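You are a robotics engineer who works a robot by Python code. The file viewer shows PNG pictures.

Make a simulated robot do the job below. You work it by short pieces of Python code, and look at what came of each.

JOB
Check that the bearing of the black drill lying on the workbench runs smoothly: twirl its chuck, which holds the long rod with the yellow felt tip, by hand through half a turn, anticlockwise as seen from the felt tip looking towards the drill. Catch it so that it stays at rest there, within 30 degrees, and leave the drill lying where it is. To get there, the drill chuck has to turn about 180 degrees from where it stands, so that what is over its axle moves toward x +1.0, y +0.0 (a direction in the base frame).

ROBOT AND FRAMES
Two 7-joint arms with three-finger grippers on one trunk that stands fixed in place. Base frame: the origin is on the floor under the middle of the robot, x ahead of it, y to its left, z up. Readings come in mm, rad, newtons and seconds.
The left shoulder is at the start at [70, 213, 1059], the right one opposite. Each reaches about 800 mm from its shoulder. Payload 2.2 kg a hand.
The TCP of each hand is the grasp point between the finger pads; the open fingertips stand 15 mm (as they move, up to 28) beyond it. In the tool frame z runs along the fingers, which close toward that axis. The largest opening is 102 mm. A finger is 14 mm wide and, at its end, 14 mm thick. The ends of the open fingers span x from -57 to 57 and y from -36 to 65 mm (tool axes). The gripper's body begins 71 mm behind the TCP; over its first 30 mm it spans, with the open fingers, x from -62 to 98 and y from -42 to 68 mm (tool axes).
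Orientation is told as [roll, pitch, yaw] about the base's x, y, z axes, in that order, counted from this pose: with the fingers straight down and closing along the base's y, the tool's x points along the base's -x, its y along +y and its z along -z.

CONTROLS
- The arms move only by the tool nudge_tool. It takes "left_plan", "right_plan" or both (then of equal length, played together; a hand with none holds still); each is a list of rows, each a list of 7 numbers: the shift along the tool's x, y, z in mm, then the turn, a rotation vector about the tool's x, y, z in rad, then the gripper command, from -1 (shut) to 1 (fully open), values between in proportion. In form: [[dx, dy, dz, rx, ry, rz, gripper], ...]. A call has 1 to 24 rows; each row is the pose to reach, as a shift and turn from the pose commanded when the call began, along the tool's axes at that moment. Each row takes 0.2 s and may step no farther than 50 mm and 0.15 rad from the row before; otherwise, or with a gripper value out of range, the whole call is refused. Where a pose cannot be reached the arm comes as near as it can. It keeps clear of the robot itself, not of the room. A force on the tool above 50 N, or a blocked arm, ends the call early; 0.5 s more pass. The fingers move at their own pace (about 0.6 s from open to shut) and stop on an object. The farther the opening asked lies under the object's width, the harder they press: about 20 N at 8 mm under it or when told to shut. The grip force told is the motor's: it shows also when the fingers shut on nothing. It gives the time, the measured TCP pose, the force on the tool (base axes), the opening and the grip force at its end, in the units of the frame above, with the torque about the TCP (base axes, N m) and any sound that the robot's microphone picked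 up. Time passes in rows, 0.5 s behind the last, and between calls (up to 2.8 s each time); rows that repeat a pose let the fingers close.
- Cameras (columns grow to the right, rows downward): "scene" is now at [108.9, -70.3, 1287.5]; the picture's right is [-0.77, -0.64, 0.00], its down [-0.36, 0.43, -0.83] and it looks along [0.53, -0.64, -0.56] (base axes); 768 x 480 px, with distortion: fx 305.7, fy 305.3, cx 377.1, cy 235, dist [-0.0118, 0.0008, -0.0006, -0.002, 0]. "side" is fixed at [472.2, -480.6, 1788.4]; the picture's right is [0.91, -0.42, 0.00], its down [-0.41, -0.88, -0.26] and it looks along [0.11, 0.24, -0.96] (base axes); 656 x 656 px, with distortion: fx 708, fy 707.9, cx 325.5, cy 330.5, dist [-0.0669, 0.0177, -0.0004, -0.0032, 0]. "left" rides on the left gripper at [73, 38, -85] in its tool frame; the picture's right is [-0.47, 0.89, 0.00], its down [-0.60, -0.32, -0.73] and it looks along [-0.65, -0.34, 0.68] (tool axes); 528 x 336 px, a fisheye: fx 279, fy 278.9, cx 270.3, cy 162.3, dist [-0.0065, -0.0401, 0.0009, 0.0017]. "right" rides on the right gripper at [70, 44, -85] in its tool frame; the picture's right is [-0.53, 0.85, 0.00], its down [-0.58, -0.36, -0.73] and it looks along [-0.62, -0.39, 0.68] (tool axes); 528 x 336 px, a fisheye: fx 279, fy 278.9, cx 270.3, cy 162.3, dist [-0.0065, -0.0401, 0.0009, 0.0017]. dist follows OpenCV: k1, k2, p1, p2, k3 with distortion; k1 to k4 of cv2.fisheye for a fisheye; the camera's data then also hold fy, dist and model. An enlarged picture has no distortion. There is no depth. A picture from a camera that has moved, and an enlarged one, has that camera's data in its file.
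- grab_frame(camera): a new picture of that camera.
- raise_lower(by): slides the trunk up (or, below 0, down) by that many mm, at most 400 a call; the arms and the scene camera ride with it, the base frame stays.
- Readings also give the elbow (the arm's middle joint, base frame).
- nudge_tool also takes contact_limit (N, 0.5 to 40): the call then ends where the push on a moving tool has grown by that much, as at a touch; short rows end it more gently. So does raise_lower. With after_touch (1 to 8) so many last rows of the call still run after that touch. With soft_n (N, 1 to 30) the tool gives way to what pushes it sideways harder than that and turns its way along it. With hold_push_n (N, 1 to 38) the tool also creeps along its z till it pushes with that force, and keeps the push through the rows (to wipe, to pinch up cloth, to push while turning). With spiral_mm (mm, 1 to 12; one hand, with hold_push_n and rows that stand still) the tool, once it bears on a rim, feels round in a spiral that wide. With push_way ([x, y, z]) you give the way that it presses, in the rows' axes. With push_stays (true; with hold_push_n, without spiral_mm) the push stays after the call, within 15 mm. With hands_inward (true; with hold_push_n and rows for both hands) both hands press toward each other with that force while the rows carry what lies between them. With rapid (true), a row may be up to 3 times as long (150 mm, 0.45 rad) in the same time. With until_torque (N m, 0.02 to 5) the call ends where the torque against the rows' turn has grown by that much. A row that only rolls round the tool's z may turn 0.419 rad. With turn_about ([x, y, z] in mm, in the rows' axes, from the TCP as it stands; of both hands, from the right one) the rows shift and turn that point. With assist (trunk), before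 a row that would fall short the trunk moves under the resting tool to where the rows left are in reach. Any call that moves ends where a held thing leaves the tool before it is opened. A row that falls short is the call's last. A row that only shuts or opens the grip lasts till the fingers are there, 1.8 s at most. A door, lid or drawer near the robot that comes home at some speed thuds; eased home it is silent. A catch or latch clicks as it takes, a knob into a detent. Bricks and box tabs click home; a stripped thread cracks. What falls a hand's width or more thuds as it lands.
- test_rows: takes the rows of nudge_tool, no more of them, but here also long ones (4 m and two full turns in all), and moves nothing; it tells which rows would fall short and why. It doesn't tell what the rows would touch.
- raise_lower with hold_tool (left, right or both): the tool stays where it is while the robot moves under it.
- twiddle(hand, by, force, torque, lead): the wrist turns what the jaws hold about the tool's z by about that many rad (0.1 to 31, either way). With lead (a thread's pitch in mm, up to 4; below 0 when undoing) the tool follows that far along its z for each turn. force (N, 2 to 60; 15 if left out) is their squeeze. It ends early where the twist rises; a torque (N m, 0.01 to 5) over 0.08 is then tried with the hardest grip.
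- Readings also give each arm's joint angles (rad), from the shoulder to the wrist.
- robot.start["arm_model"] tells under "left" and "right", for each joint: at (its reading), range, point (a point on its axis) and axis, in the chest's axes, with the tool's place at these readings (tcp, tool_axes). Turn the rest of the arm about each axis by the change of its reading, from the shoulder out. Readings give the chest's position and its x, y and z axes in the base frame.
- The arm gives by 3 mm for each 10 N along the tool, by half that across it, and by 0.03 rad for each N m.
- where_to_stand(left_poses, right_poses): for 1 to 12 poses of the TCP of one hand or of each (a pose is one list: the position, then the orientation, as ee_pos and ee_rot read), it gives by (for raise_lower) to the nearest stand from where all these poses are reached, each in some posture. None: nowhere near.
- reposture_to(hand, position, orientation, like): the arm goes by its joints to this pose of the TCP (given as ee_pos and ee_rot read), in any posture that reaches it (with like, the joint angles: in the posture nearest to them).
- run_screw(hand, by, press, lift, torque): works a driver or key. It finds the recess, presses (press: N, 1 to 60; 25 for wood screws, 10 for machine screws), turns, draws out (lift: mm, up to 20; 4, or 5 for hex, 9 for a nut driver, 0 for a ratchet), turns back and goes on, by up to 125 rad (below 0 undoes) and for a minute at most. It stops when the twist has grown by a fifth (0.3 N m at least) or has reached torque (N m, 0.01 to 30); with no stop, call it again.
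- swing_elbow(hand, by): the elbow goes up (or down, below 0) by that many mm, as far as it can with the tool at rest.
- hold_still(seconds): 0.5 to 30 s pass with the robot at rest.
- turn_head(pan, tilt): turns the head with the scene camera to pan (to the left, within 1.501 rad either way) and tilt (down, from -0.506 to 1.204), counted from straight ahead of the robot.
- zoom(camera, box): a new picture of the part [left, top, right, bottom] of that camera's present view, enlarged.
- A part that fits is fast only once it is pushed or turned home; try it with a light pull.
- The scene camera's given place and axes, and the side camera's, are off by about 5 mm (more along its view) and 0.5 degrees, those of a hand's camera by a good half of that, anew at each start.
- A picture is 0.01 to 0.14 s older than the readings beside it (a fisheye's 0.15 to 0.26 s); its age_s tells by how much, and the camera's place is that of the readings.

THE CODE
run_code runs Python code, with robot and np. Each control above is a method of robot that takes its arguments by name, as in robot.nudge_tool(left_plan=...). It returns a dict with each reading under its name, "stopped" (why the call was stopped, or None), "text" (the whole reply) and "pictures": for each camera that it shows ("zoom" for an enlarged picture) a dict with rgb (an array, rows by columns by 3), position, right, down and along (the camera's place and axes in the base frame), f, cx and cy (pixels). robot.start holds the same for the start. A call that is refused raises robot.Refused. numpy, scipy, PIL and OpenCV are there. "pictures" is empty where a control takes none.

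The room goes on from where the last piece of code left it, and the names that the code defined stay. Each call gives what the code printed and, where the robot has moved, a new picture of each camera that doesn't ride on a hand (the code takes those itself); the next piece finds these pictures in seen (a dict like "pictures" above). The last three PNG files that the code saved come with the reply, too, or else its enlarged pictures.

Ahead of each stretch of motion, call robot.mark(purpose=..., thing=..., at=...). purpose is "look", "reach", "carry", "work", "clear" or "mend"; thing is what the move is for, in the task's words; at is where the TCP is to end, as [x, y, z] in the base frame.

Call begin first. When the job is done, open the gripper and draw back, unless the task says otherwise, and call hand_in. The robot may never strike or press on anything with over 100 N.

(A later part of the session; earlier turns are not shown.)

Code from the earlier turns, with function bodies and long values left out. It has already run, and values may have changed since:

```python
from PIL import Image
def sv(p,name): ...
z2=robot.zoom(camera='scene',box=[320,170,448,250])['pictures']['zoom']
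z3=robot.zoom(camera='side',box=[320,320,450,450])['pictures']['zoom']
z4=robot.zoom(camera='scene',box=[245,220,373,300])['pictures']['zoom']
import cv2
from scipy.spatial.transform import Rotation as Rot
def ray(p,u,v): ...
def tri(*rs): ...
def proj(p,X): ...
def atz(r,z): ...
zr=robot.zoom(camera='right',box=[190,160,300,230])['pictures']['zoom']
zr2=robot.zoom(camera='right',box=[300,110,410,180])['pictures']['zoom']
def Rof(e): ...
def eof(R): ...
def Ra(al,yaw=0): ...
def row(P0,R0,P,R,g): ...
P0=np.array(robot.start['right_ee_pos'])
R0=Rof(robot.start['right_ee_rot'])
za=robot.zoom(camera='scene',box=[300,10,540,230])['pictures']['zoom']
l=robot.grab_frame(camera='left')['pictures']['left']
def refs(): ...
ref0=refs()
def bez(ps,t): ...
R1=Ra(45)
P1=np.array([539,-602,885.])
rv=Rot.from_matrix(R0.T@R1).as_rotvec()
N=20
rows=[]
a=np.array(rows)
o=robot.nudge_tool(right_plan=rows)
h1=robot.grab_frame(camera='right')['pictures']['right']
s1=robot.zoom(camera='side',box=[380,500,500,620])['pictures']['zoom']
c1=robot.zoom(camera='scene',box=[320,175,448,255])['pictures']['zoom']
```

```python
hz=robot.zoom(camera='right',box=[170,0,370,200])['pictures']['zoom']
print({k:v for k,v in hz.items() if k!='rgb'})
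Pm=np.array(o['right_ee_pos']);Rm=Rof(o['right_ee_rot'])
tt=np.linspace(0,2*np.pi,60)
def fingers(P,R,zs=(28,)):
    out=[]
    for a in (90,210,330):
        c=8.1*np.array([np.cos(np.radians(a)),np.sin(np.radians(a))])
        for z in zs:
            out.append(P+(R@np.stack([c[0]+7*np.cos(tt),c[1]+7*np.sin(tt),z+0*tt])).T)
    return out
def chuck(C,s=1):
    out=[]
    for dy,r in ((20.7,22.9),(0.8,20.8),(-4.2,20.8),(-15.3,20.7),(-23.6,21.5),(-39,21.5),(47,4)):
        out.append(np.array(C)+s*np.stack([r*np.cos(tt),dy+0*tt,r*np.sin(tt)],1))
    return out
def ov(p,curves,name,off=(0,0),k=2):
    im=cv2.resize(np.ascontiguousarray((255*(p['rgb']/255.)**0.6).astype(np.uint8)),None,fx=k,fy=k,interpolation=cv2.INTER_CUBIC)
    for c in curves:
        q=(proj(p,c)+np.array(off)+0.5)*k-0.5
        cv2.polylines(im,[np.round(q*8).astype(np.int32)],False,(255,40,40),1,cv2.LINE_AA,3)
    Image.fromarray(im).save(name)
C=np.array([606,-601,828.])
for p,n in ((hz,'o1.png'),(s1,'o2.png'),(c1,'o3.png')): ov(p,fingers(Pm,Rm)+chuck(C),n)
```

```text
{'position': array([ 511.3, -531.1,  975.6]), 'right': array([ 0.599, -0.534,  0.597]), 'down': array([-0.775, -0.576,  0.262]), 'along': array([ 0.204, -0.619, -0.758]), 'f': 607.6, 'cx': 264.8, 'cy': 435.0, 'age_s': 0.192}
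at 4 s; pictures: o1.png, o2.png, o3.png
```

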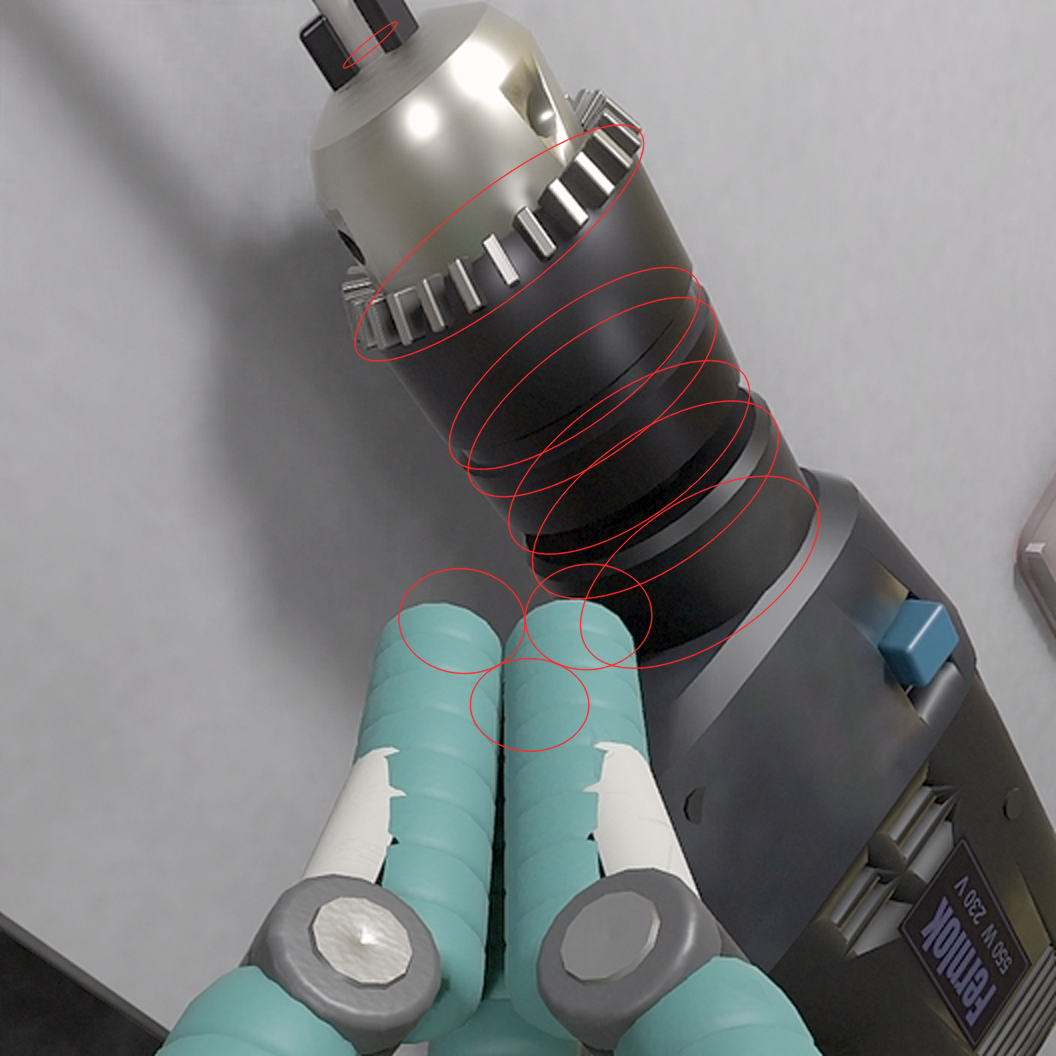

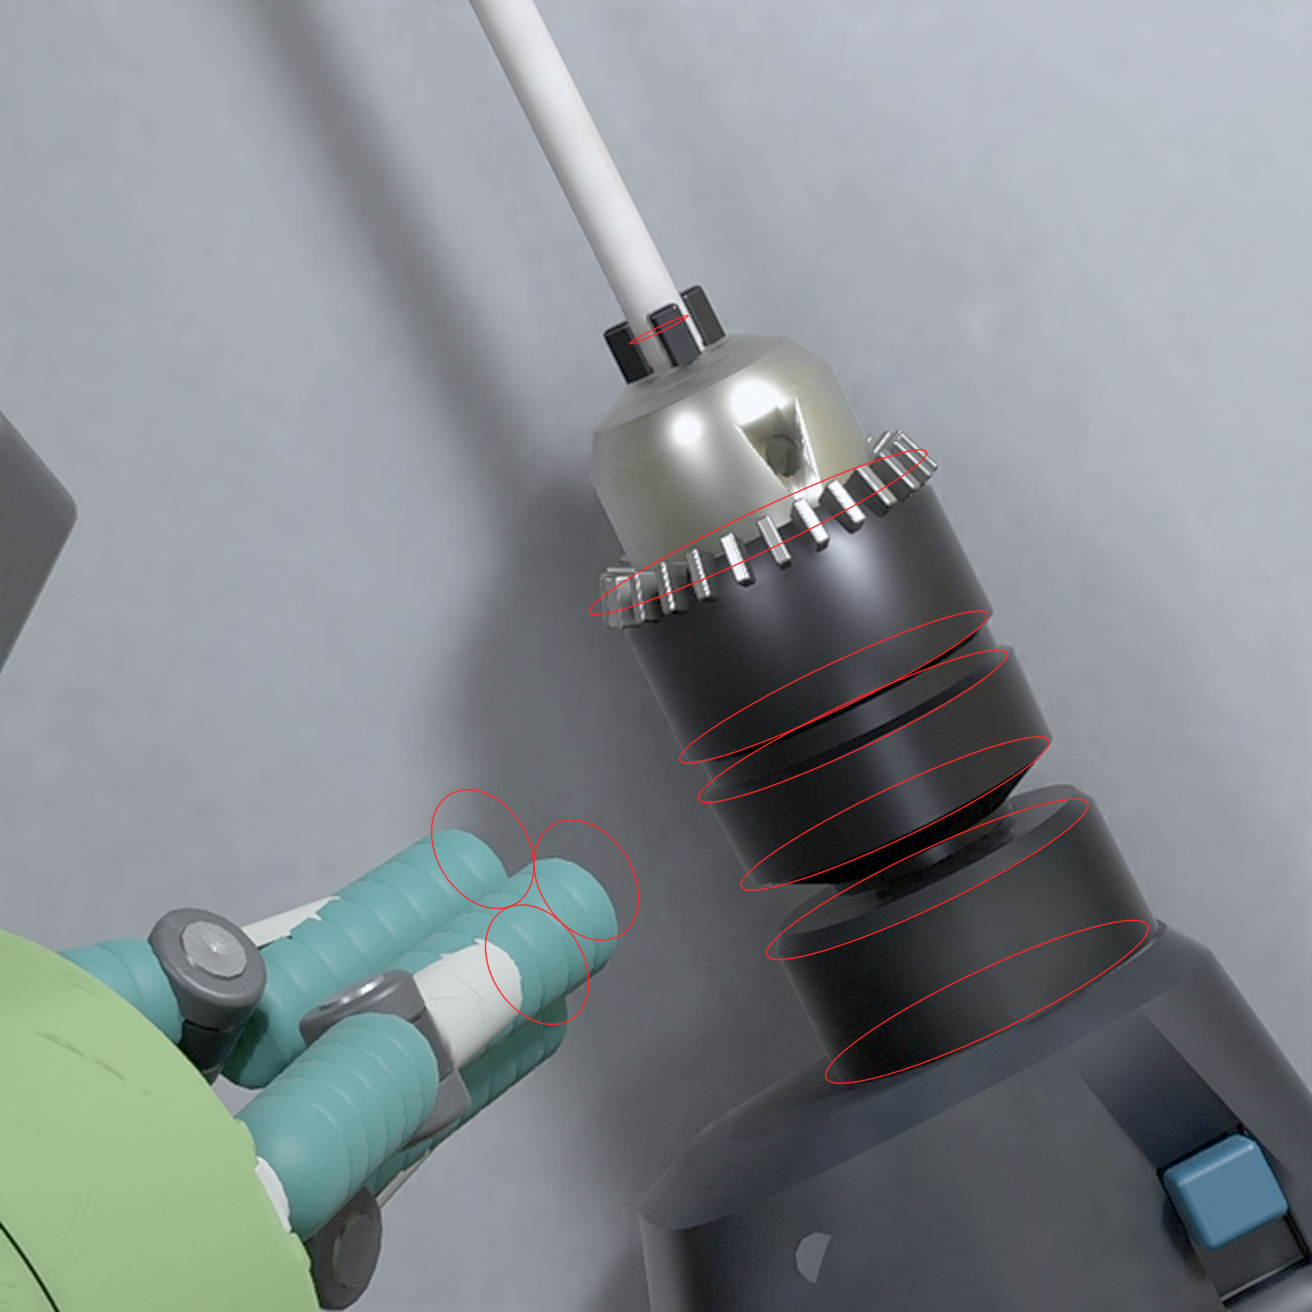

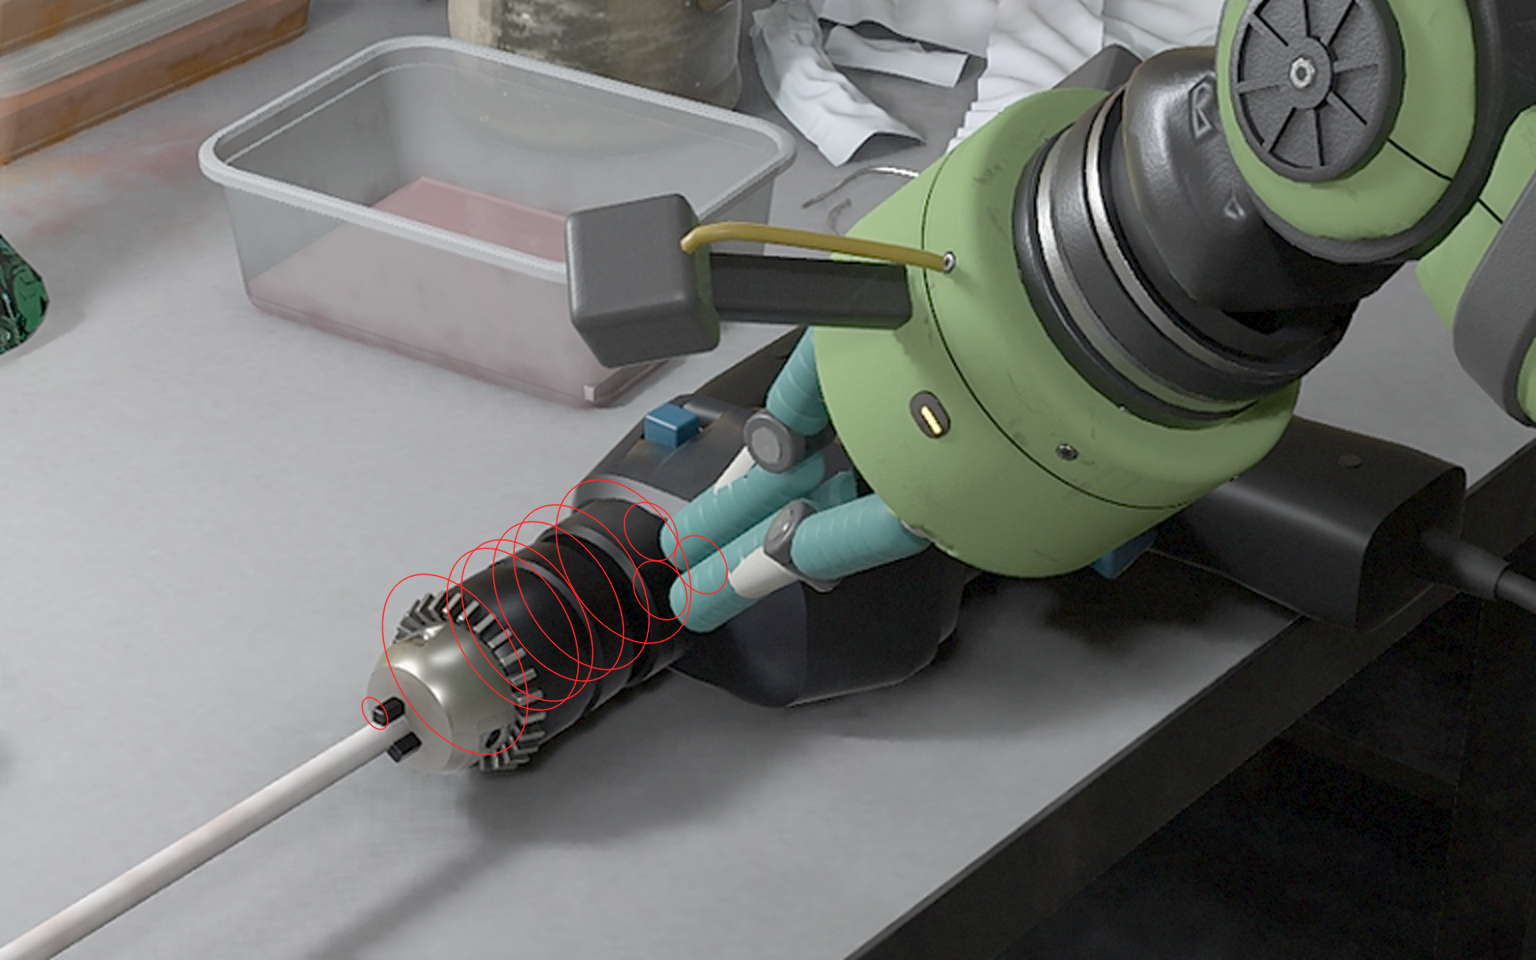

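```python
from scipy.optimize import least_squares
H=lambda u,v:((u+.5)/2-.5,(v+.5)/2-.5)
obs=[('h',hz,'tipT',H(572,652),3),('h',hz,'tipP',H(441,655),3),('h',hz,'ring',H(490,218),3),('h',hz,'kP',H(365,938),2),('h',hz,'kT',H(609,936),2),('h',hz,'hole',H(545,118),3),('h',hz,'screw',H(695,805),2),('h',hz,'blue',H(925,640),3),
('s',s1,'tipT',H(566,917),2),('s',s1,'tipP',H(461,887),2),('s',s1,'ring',H(768,532),1.5),('s',s1,'hole',H(783,455),1.5),('s',s1,'screw',H(813,1256),1.5),('s',s1,'kP',H(214,948),1),('s',s1,'blue',H(1231,1187),2),
('c',c1,'tipT',H(686,543),1.5),('c',c1,'tipP',H(696,603),1.5),('c',c1,'ring',H(468,681),1.5),('c',c1,'kT',H(765,441),1),('c',c1,'kP',H(783,528),1),('c',c1,'blue',H(671,416),1.5),('c',z2,'screw',(391,292),1.5),
('s',z3,'felt',(284,391),3),('c',z4,'felt',(296,309),3),('h',zr2,'felt',(231,319),4),
('s',s1,'jaw',H(655,318),2),('c',c1,'jaw',H(392,733),2),('h',zr,'jaw',(333,247),4),('h',zr,'screw',(87,325),4)]
names=['ring','hole','screw','blue','felt','jaw']
X0=[[606,-580,828],[608,-572,844],[570,-653,851],[620,-668,858],[605,-360,828],[606,-553,828]]
def corr(p,e):
    q=dict(p);B=np.stack([p['right'],p['down'],p['along']],1)
    q['position']=p['position']+B@e[:3];B=B@Rot.from_rotvec(e[3:]).as_matrix()
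    q['right'],q['down'],q['along']=B.T;return q
def unpack(x):
    E=dict(h=x[0:6],s=x[6:12],c=x[12:18]);zt,kr,kw,kz=x[18:22]
    pts={n:x[22+3*i:25+3*i] for i,n in enumerate(names)}
    u=np.array([.866,-.5,0]);w=np.array([.5,.866,0]);Z=np.array([0,0,1.])
    for n,t in dict(tipT=[0,8.1,zt],tipP=8.1*u+zt*Z,kT=[kw,kr,kz],kP=kr*u+kw*w+kz*Z).items(): pts[n]=Pm+Rm@np.array(t)
    return E,pts
def res(x):
    E,pts=unpack(x);r=[]
    for c,p,n,uv,s in obs: r+=list((proj(corr(p,E[c]),pts[n])[0]-uv)/s)
    for c,k in (('h',.6),('s',1),('c',1)): r+=list(E[c]/(k*np.array([3.5,3.5,6,.007,.007,.007])))
    r.append((x[18]-27)/1)
    return np.array(r)
x0=np.r_[np.zeros(18),27,18,9,-15,np.ravel(X0)]
sol=least_squares(res,x0,x_scale='jac');E,pts=unpack(sol.x)
sd=np.sqrt(np.diag(np.linalg.inv(sol.jac.T@sol.jac)))
print(sol.cost,E,sol.x[18:22],sd[18:25]);print(pts);print(sol.fun)
```

```text
11.634782537444174 {'h': array([ 2.032, -3.193,  2.537,  0.002,  0.001, -0.002]), 's': array([-0.53 , -0.385, -1.281,  0.004,  0.002, -0.001]), 'c': array([-1.553, -1.157, -1.934,  0.003, -0.008,  0.006])} [ 26.633  15.24    7.643 -21.519] [0.875 0.243 0.496 1.021 0.892 0.54  1.355]
{'ring': array([ 610.522, -578.291,  827.377]), 'hole': array([ 613.623, -569.556,  844.662]), 'screw': array([ 574.372, -650.177,  850.061]), 'blue': array([ 621.065, -663.017,  856.657]), 'felt': array([ 608.593, -356.259,  829.454]), 'jaw': array([ 609.183, -550.18 ,  827.638]), 'tipT': array([ 563.242, -601.793,  871.061]), 'tipP': array([ 554.654, -594.786,  862.46 ]), 'kT': array([ 534.313, -593.969,  910.176]), 'kP': array([ 522.833, -584.602,  898.68 ])}
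[-0.262  0.266 -0.029  0.407 -0.775  0.875 -0.528  0.114  0.989 -0.809
 -0.114 -0.263 -0.127  0.226  0.741 -0.095  0.228 -0.43   0.577 -0.677
  0.264 -0.486  0.021  0.161  0.156 -0.184 -0.41   0.377 -0.318  0.552
  0.556  0.228  0.428 -0.259  0.138 -0.536  0.993  1.385 -0.914 -1.134
 -0.832  0.536  0.406 -0.301 -0.109  0.007 -0.451 -0.052 -0.576 -0.023
 -0.17   0.43  -0.928 -0.102 -0.086 -0.21   0.603 -0.523  0.968 -1.52
  0.705  0.552  0.121 -0.471 -0.151 -0.11  -0.214  0.539  0.274 -0.115
 -0.444 -0.331 -0.322  0.36  -1.087  0.852 -0.367]
at 4 s; pictures: none, as the robot has not moved
```

```python
C=np.array([610.6,-601,827.4])
zs=list(np.cumsum([4,5,5,5,5,5,4.5,3.2,1.8]))+[38.5+0.5*i for i in range(1,16)]
rows=[[0.7*min(1,z/35),2.0*min(1,z/35),float(z),0,0,0,-1] for z in zs]
robot.mark(purpose='reach',thing='drill chuck',at=[570,-601,856])
o=robot.nudge_tool(right_plan=rows,contact_limit=2.0)
def rep(o):
    global Pm,Rm
    Pm=np.array(o['right_ee_pos']);Rm=Rof(o['right_ee_rot'])
    print('\n'.join(l for l in o['text'].split('\n') if not l.startswith('left')))
    print('axle in tool',Rm.T@(C-Pm),'force in tool',Rm.T@np.array(o['right_contact_force']),o['stopped'])
def look():
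    global hz,s1,c1
    hz=robot.zoom(camera='right',box=[130,0,370,240])['pictures']['zoom']; sv(hz,'h1.png')
    s1=robot.zoom(camera='side',box=[400,500,510,610])['pictures']['zoom']; sv(s1,'s1.png')
    c1=robot.zoom(camera='scene',box=[320,175,448,255])['pictures']['zoom']; sv(c1,'c1.png')
c_init=c1
rep(o);look()
```

```text
clock: 9.9
right_ee_pos: [572.4, -599.8, 855.5]
right_ee_rot: [0.786, 0.0, -1.573]
right_contact_force: [-0.7, 0.1, 1.1]
right_moment: [-0.03, -0.03, 0.03]
right_opening: 0.1
right_gripper_force: 20.2
right_joint angles: [0.597, 1.082, -0.119, 1.094, -1.894, 1.084, -1.983]
right_elbow: [172.5, -479.1, 955.6]
right joints allow a turn about the tool's z of: [5.411, -1.047]
trunk travel left (down, up): [-596.0, 344.0]
chest position: [0.2, -0.2, 1059.0]
chest axes: [[1.0, 0.0, 0.0003], [0.0, 1.0, -0.0002], [-0.0003, 0.0002, 1.0]]
head pan, tilt: [-0.873, 0.59]
stopped in row 24 (right hand): the force on the tool changed by as much as was asked; the commanded pose now lies on the row's line, as far along as the tool got
axle in tool [-1.116  7.115 46.887] force in tool [ 0.098  0.283 -1.273] stopped in row 24 (right hand): the force on the tool changed by as much as was asked; the commanded pose now lies on the row's line, as far along as the tool got
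at 10 s; pictures: scene, side, h1.png, s1.png, c1.png
```

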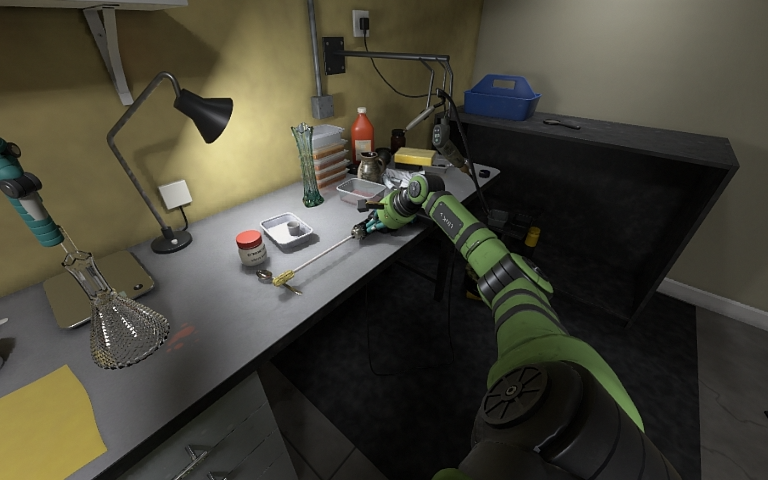

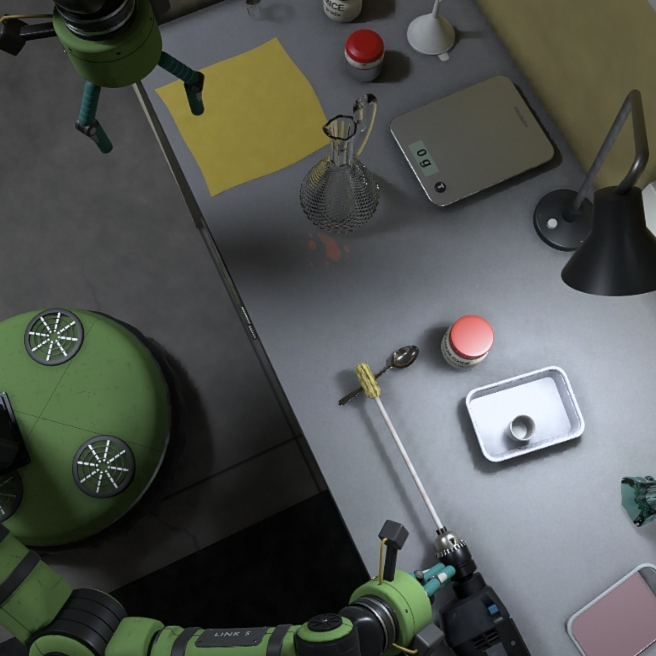

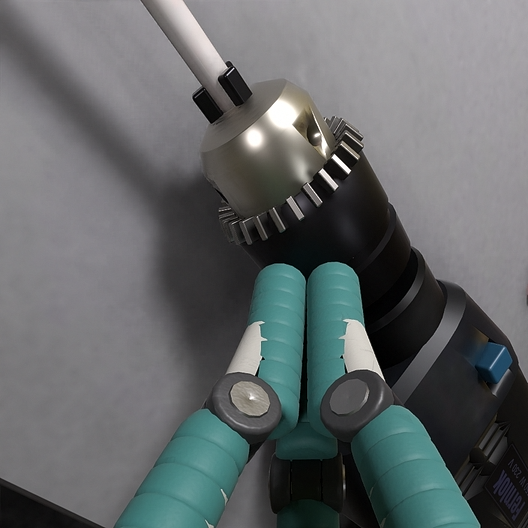

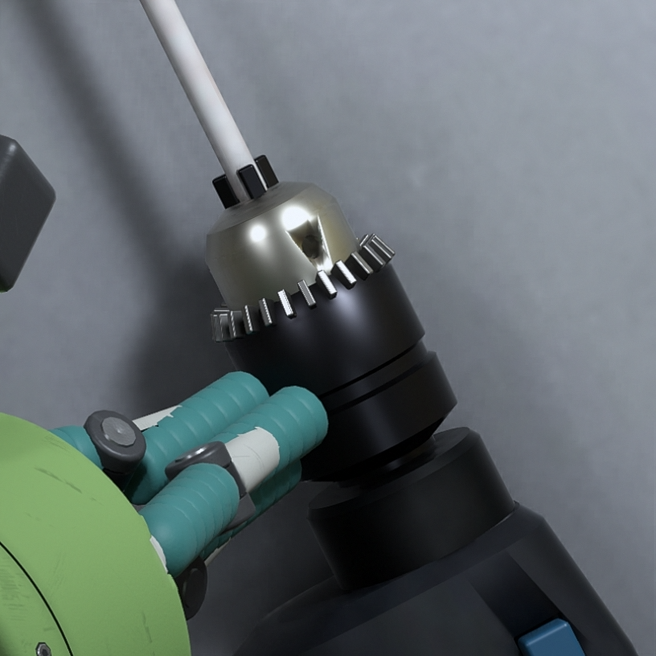

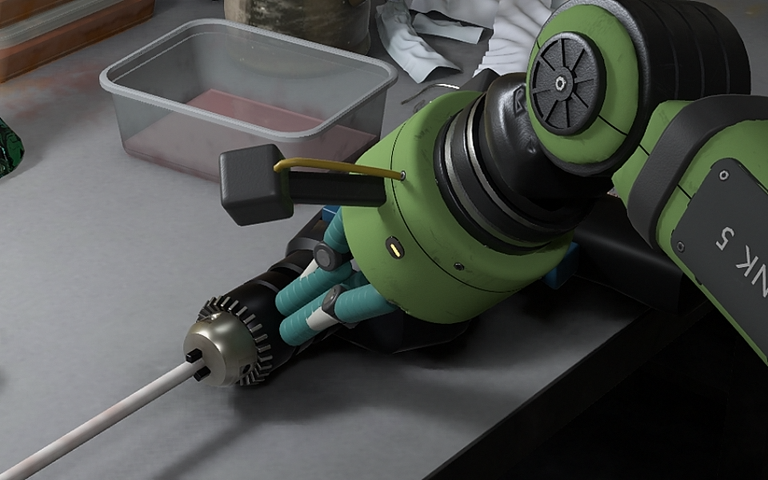

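```python
def prof(s,L=15.6,r=23.5):
    if s<L: return np.array([s,0.])
    a=min((s-L)/r,np.pi/2)
    return np.array([L+r*np.sin(a), r*(1-np.cos(a))+max(0,s-L-r*np.pi/2)])
S1=15.6+23.5*np.pi/4
w=np.r_[.3,.6,.85,np.ones(19),.8,.5];ss=np.cumsum(w)/w.sum()*S1
rows=[[0,*map(float,prof(s)),0,0,0,-1] for s in ss]
robot.mark(purpose='work',thing='drill chuck',at=[626,-600,857])
o=robot.nudge_tool(right_plan=rows,hold_push_n=3.0,push_way=[0,-0.42,0.906])
rep(o);look()
```

```text
clock: 15.4
right_ee_pos: [599.7, -600.8, 873.8]
right_ee_rot: [0.786, -0.004, -1.574]
right_contact_force: [-0.4, -0.6, 3.5]
right_moment: [-0.07, 0.0, 0.02]
right_opening: 0.1
right_gripper_force: 20.2
right_joint angles: [0.829, 1.011, -0.218, 0.939, -1.965, 1.127, -2.037]
right_elbow: [212.4, -467.1, 966.9]
right joints allow a turn about the tool's z of: [5.411, -0.873]
trunk travel left (down, up): [-596.0, 344.0]
chest position: [-0.9, 0.1, 1059.6]
chest axes: [[1.0, 0.0, 0.0007], [0.0, 1.0, -0.0003], [-0.0007, 0.0003, 1.0]]
head pan, tilt: [-0.873, 0.59]
axle in tool [  0.021 -25.126  40.503] force in tool [-0.615  2.193 -2.753] None
at 15 s; pictures: scene, side, h1.png, s1.png, c1.png
```

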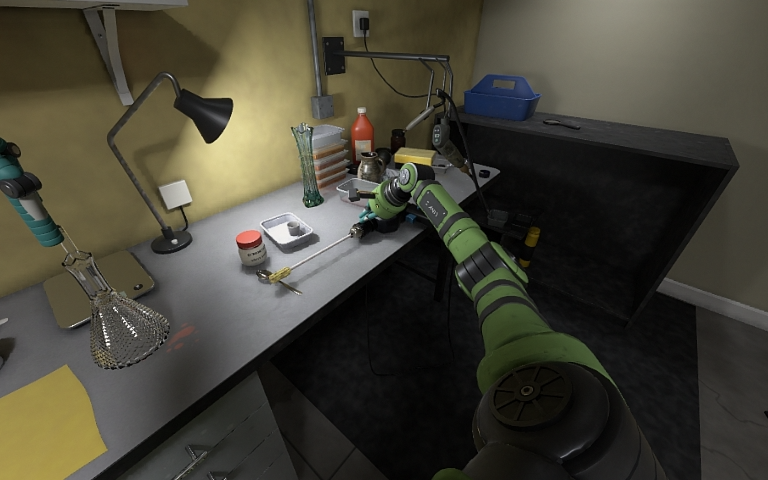

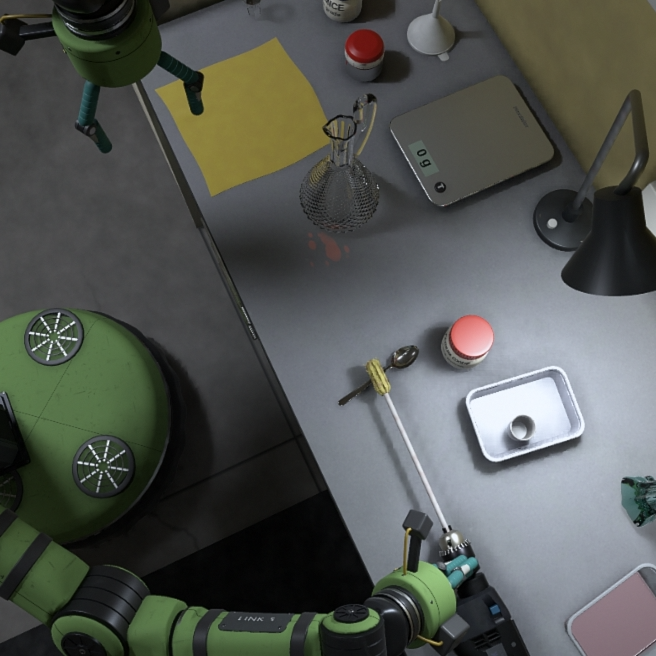

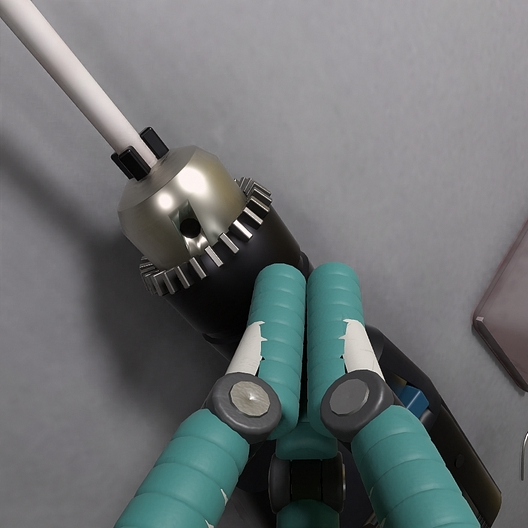

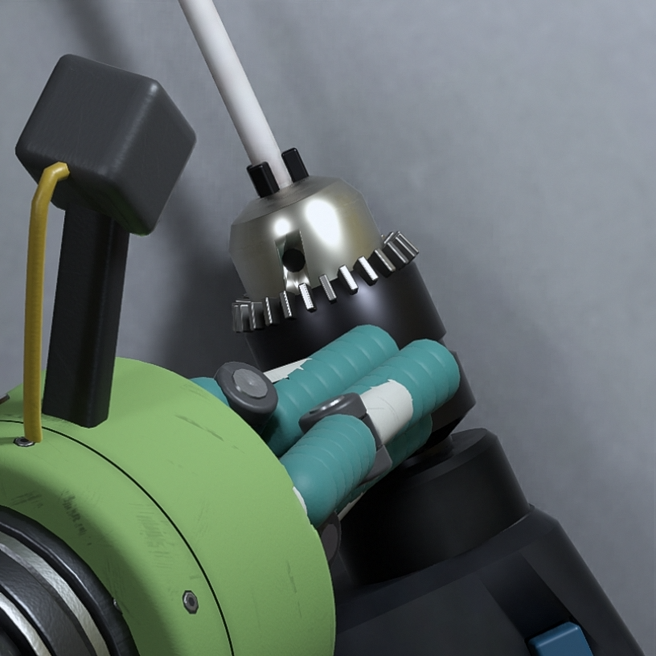

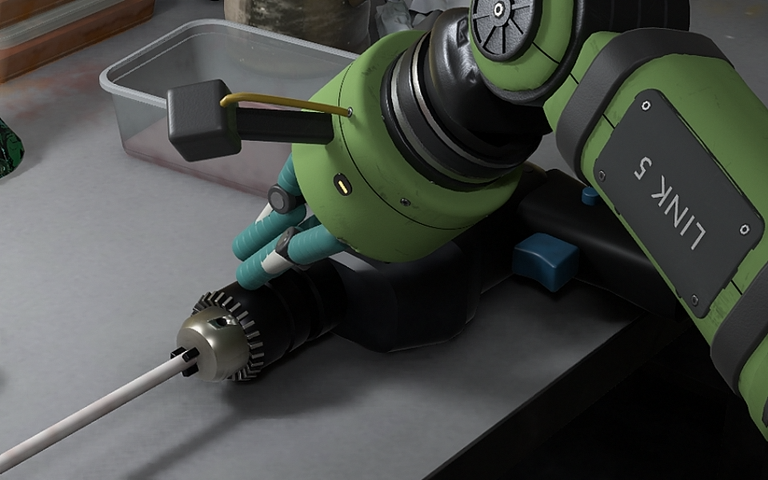

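```python
ref1=refs()
cs=lambda p:corr(p,E['s']);cc=lambda p:corr(p,E['c']);ch=lambda p:corr(p,E['h'])
ring,e=tri(ray(cs(s1),325,282),ray(ch(hz),205,235),ray(cc(c1),226,336));print(ring,e)
hole,e=tri(ray(cs(s1),293,258),ray(ch(hz),190,228),ray(cc(c1),223,321));print(hole,e)
d=hole-ring;d0=pts['hole']-pts['ring'];print(np.degrees(np.arctan2(d[0]-.4,d[2])),np.degrees(np.arctan2(d0[0],d0[2])))
Image.fromarray(np.hstack([ref0['felt']['rgb'],ref1['felt']['rgb']])).save('f.png')
Image.fromarray(np.hstack([ref0['rod']['rgb'],ref1['rod']['rgb']])).save('g.png')
Image.fromarray(np.vstack([ref0['sfelt']['rgb'],ref1['sfelt']['rgb']])).save('k.png')
```

```text
[ 615.954 -579.467  826.818] [0.1, 0.5, 0.4]
[ 609.433 -570.514  842.045] [0.3, 0.2, 0.3]
-24.442375020356366 10.17247664718799
at 15 s; pictures: f.png, g.png, k.png
```

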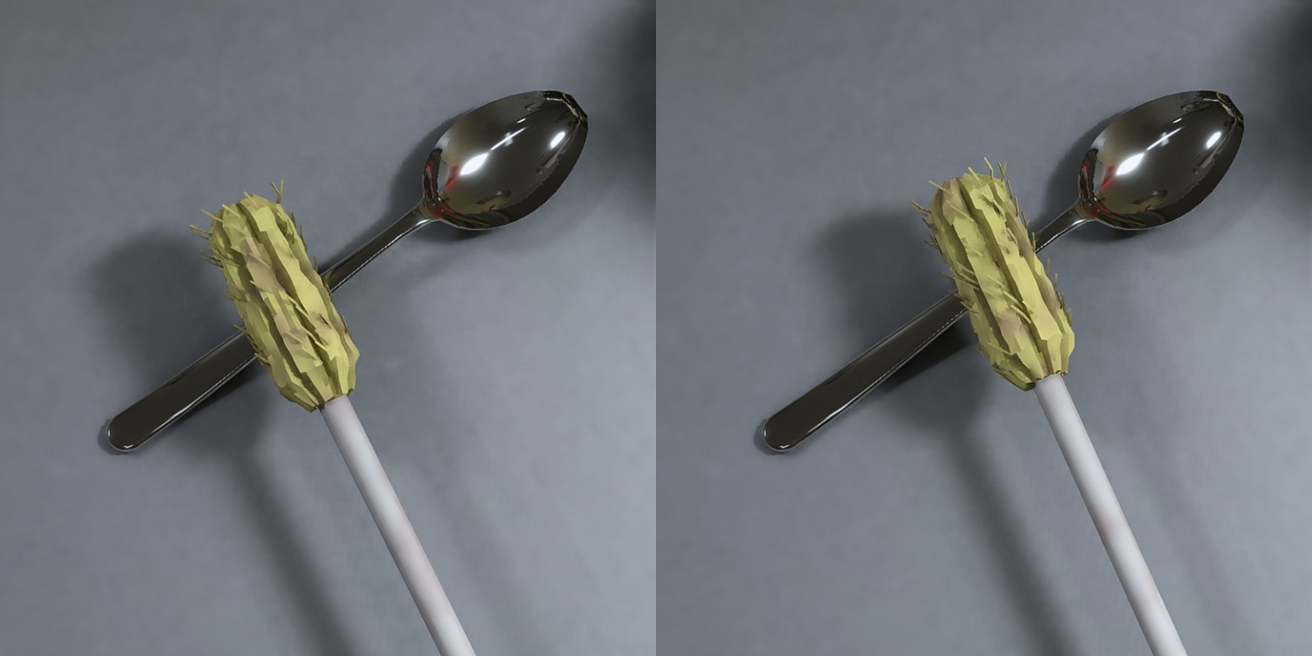

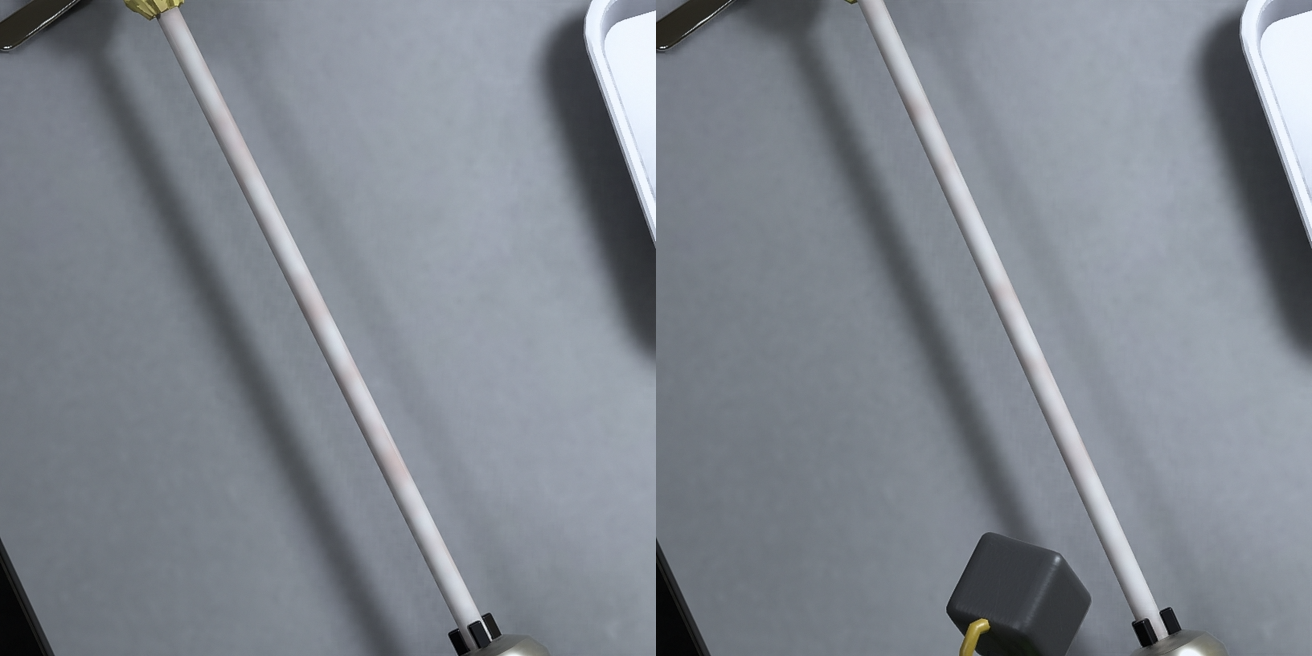

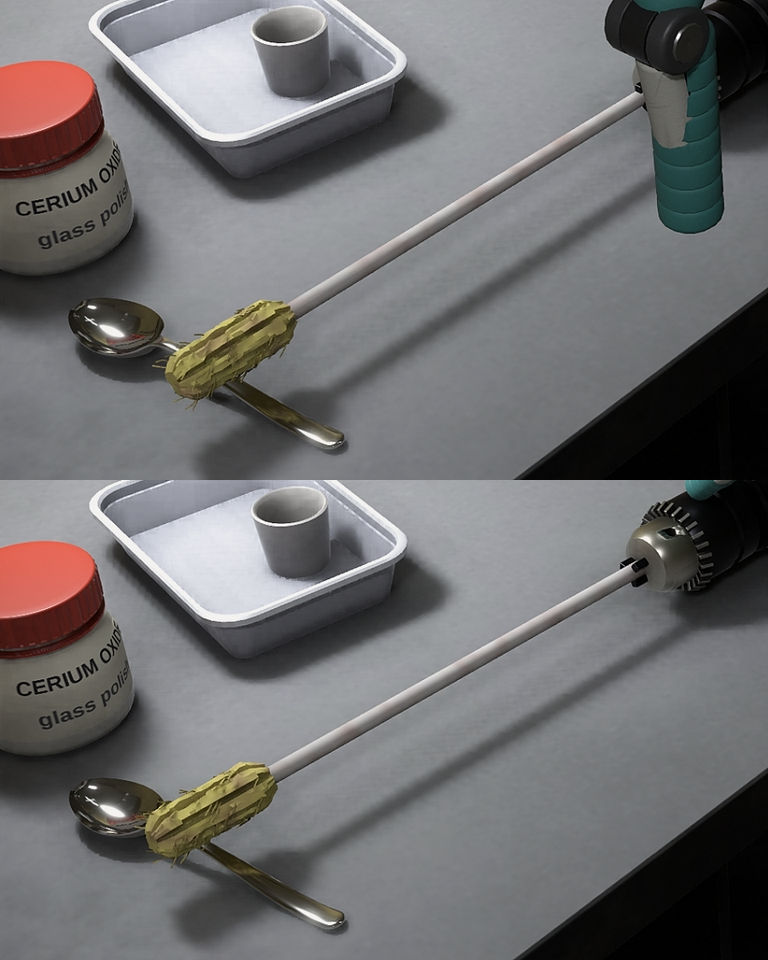

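```python
C=np.array([615.2,-601,827.0])
r_=22.0;a0=np.radians(33)
S2=r_*(np.pi/2-a0)+10.5
ss=np.cumsum(w)/w.sum()*S2
rows=[[0,*map(float,prof(s+r_*a0,0,r_)-prof(r_*a0,0,r_)),0,0,0,-1] for s in ss]
print(rows[-1])
robot.mark(purpose='work',thing='drill chuck',at=[628,-601,861])
o=robot.nudge_tool(right_plan=rows,hold_push_n=2.5,push_way=[0,-0.85,0.53])
rep(o);look()
```

```text
[0, 10.017941229669404, 28.950752494799328, 0, 0, 0, -1]
clock: 20.6
right_ee_pos: [628.6, -600.8, 859.9]
right_ee_rot: [0.783, 0.0, -1.57]
right_contact_force: [-0.6, 0.0, 1.4]
right_moment: [0.02, -0.03, 0.02]
right_opening: 0.1
right_gripper_force: 19.8
right_joint angles: [1.0, 0.909, -0.288, 0.707, -2.016, 1.087, -2.152]
right_elbow: [244.0, -443.8, 977.6]
right joints allow a turn about the tool's z of: [5.411, -0.873]
trunk travel left (down, up): [-596.0, 344.0]
chest position: [-0.4, -0.1, 1059.5]
chest axes: [[1.0, 0.0, 0.0001], [0.0, 1.0, -0.0001], [-0.0001, 0.0001, 1.0]]
head pan, tilt: [-0.873, 0.59]
axle in tool [ -0.189 -32.706  13.867] force in tool [ 0.     0.562 -1.416] None
at 21 s; pictures: scene, side, h1.png, s1.png, c1.png
```

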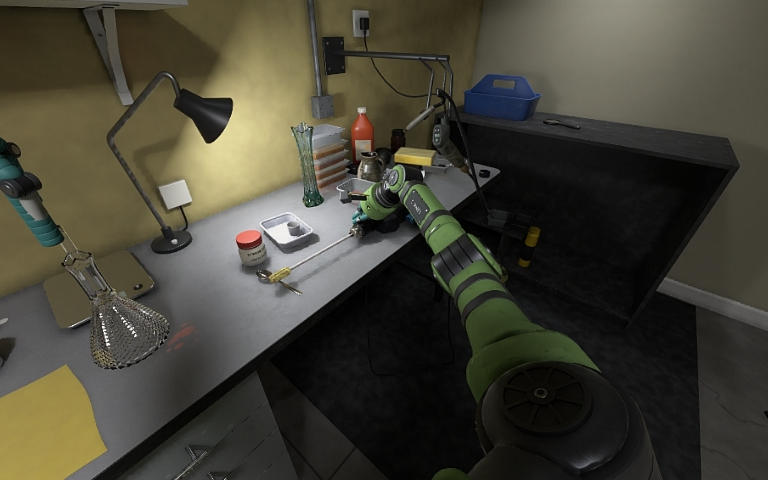

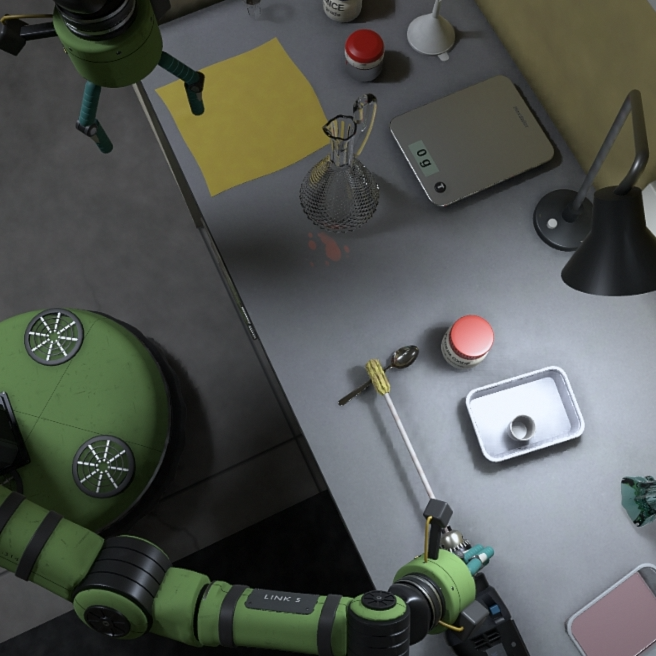

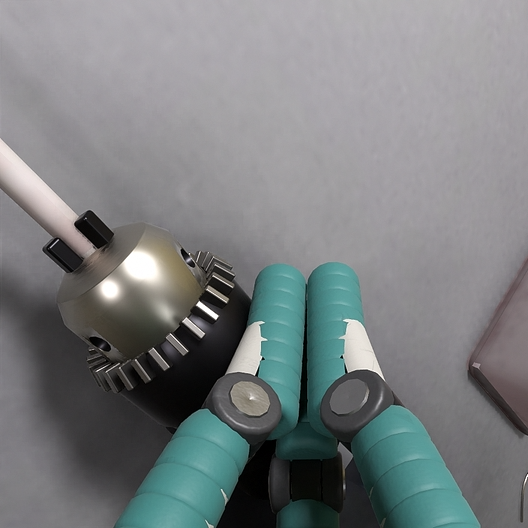

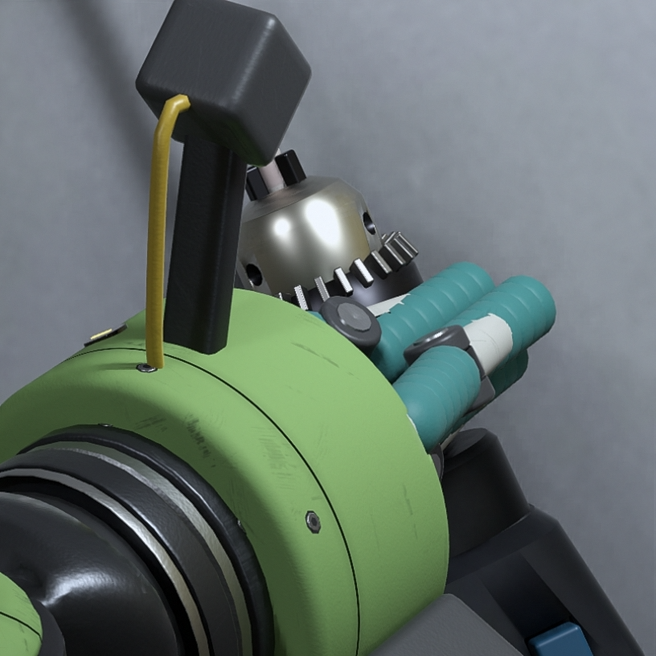

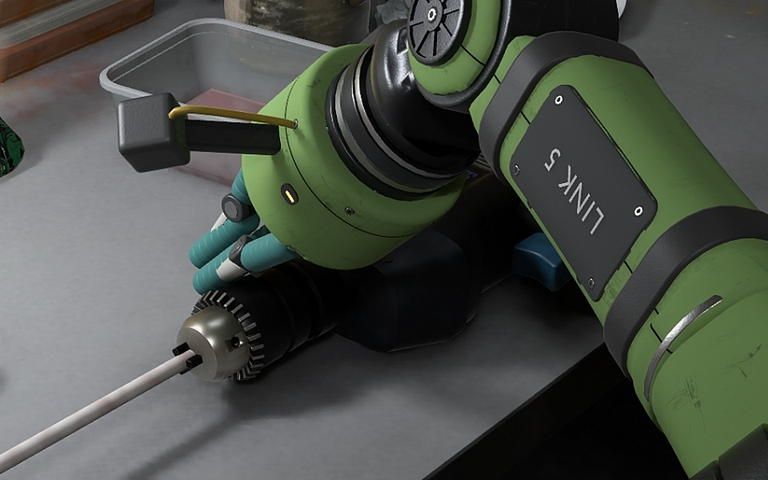

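```python
for n,rs in (('A',(ray(cs(s1),368,223),ray(ch(hz),188,260))),('B',(ray(cs(s1),253,275),ray(ch(hz),100,345),ray(cc(c1),236,342)))):
    hole,e=tri(*rs);d=hole-ring;print(n,hole,e,np.degrees(np.arctan2(d[0]-.4,d[2])),np.hypot(d[0],d[2]))
o=robot.hold_still(seconds=1.0);rep(o)
ref2=refs()
Image.fromarray(np.hstack([r_['felt']['rgb'][130:450,160:460] for r_ in (ref0,ref1,ref2)])).resize((1350,480)).save('f.png')
hq=robot.zoom(camera='right',box=[140,90,290,240])['pictures']['zoom']; sv(hq,'h1.png')
```

```text
A [ 629.13  -571.124  836.851] [0.1, 0.1] 51.854901558643675 16.56111085162696
B [ 601.164 -570.327  833.734] [0.3, 0.1, 0.2] -65.519413994613 16.32694088938451
clock: 21.7
right_ee_pos: [629.0, -600.8, 859.8]
right_ee_rot: [0.783, -0.002, -1.57]
right_contact_force: [0.3, 0.2, -0.3]
right_mean force: [0.07, 0.09, 0.03]
right_moment: [-0.02, 0.02, 0.04]
right_opening: 0.1
right_gripper_force: 20.1
right_joint angles: [1.0, 0.908, -0.288, 0.707, -2.016, 1.087, -2.152]
right_elbow: [244.0, -443.8, 977.6]
trunk travel left (down, up): [-596.0, 344.0]
chest position: [1.1, 0.3, 1057.5]
chest axes: [[1.0, 0.0, 0.0], [0.0, 1.0, 0.0], [0.0, 0.0, 1.0]]
head pan, tilt: [-0.873, 0.59]
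axle in tool [ -0.123 -32.919  13.514] force in tool [0.2   0.001 0.424] None
at 22 s; pictures: scene, side, f.png, h1.png
```

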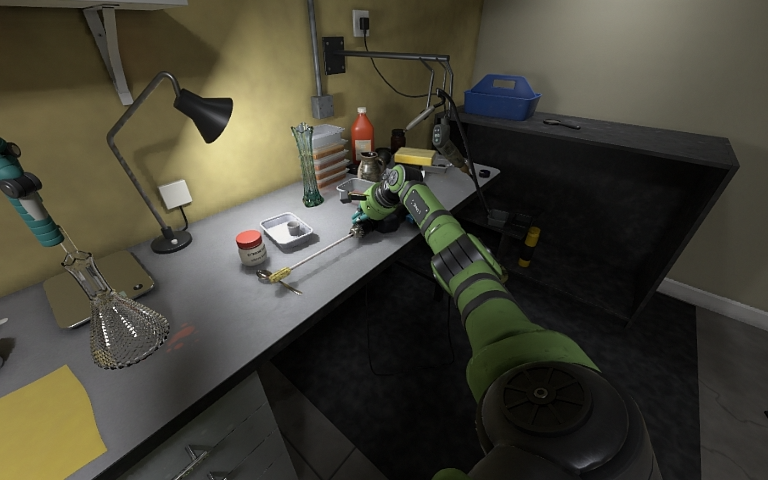

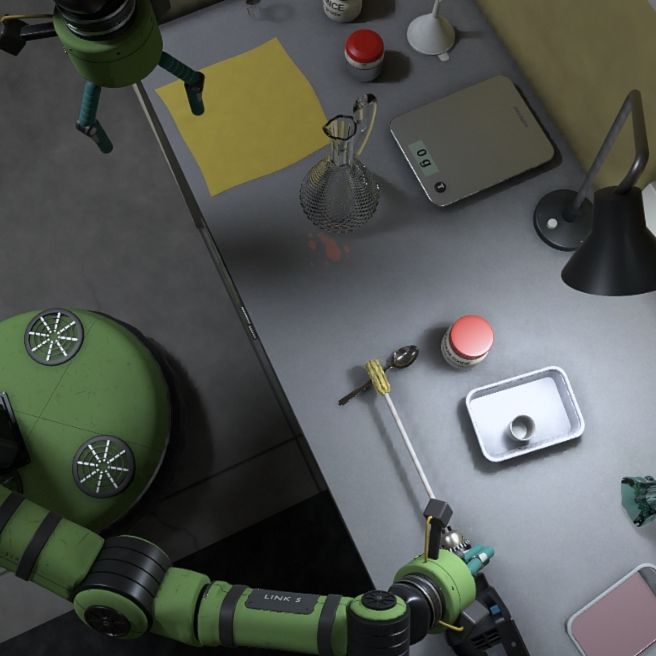

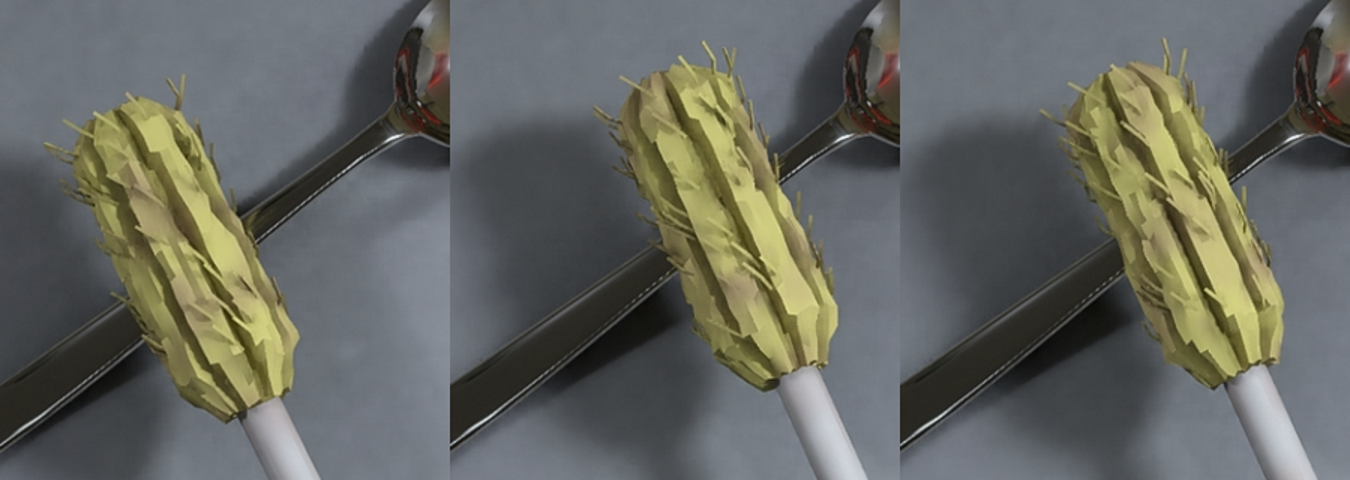

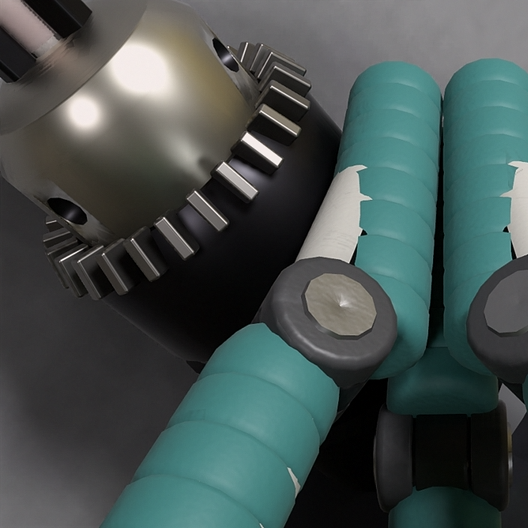

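```python
ys=[-.5,-1.0,-1.4,-1.75,-2.05,-2.35,-2.6,-2.8,-2.95,-3.0]
zs=[.1,.4,.9,1.6,2.4,3.2,3.9,4.5,4.85,5.0]
robot.mark(purpose='work',thing='drill chuck',at=[630,-601,854])
o=robot.nudge_tool(right_plan=[[0,y,z,0,0,0,-1] for y,z in zip(ys,zs)],contact_limit=8)
rep(o);look()
```

```text
clock: 23.9
right_ee_pos: [631.3, -599.6, 854.6]
right_ee_rot: [0.787, -0.001, -1.572]
right_contact_force: [2.3, -0.7, 2.6]
right_moment: [-0.01, 0.0, 0.02]
right_opening: 0.1
right_gripper_force: 19.4
right_joint angles: [1.004, 0.899, -0.288, 0.688, -2.014, 1.072, -2.164]
right_elbow: [247.0, -445.3, 977.9]
right joints allow a turn about the tool's z of: [5.411, -0.873]
trunk travel left (down, up): [-596.0, 344.0]
chest position: [1.1, 0.5, 1057.5]
chest axes: [[1.0, 0.0, 0.0], [0.0, 1.0, -0.0002], [0.0, 0.0002, 1.0]]
head pan, tilt: [-0.873, 0.59]
axle in tool [ -1.392 -30.913   8.084] force in tool [-0.7    3.465 -0.205] None
at 24 s; pictures: scene, side, h1.png, s1.png, c1.png
```

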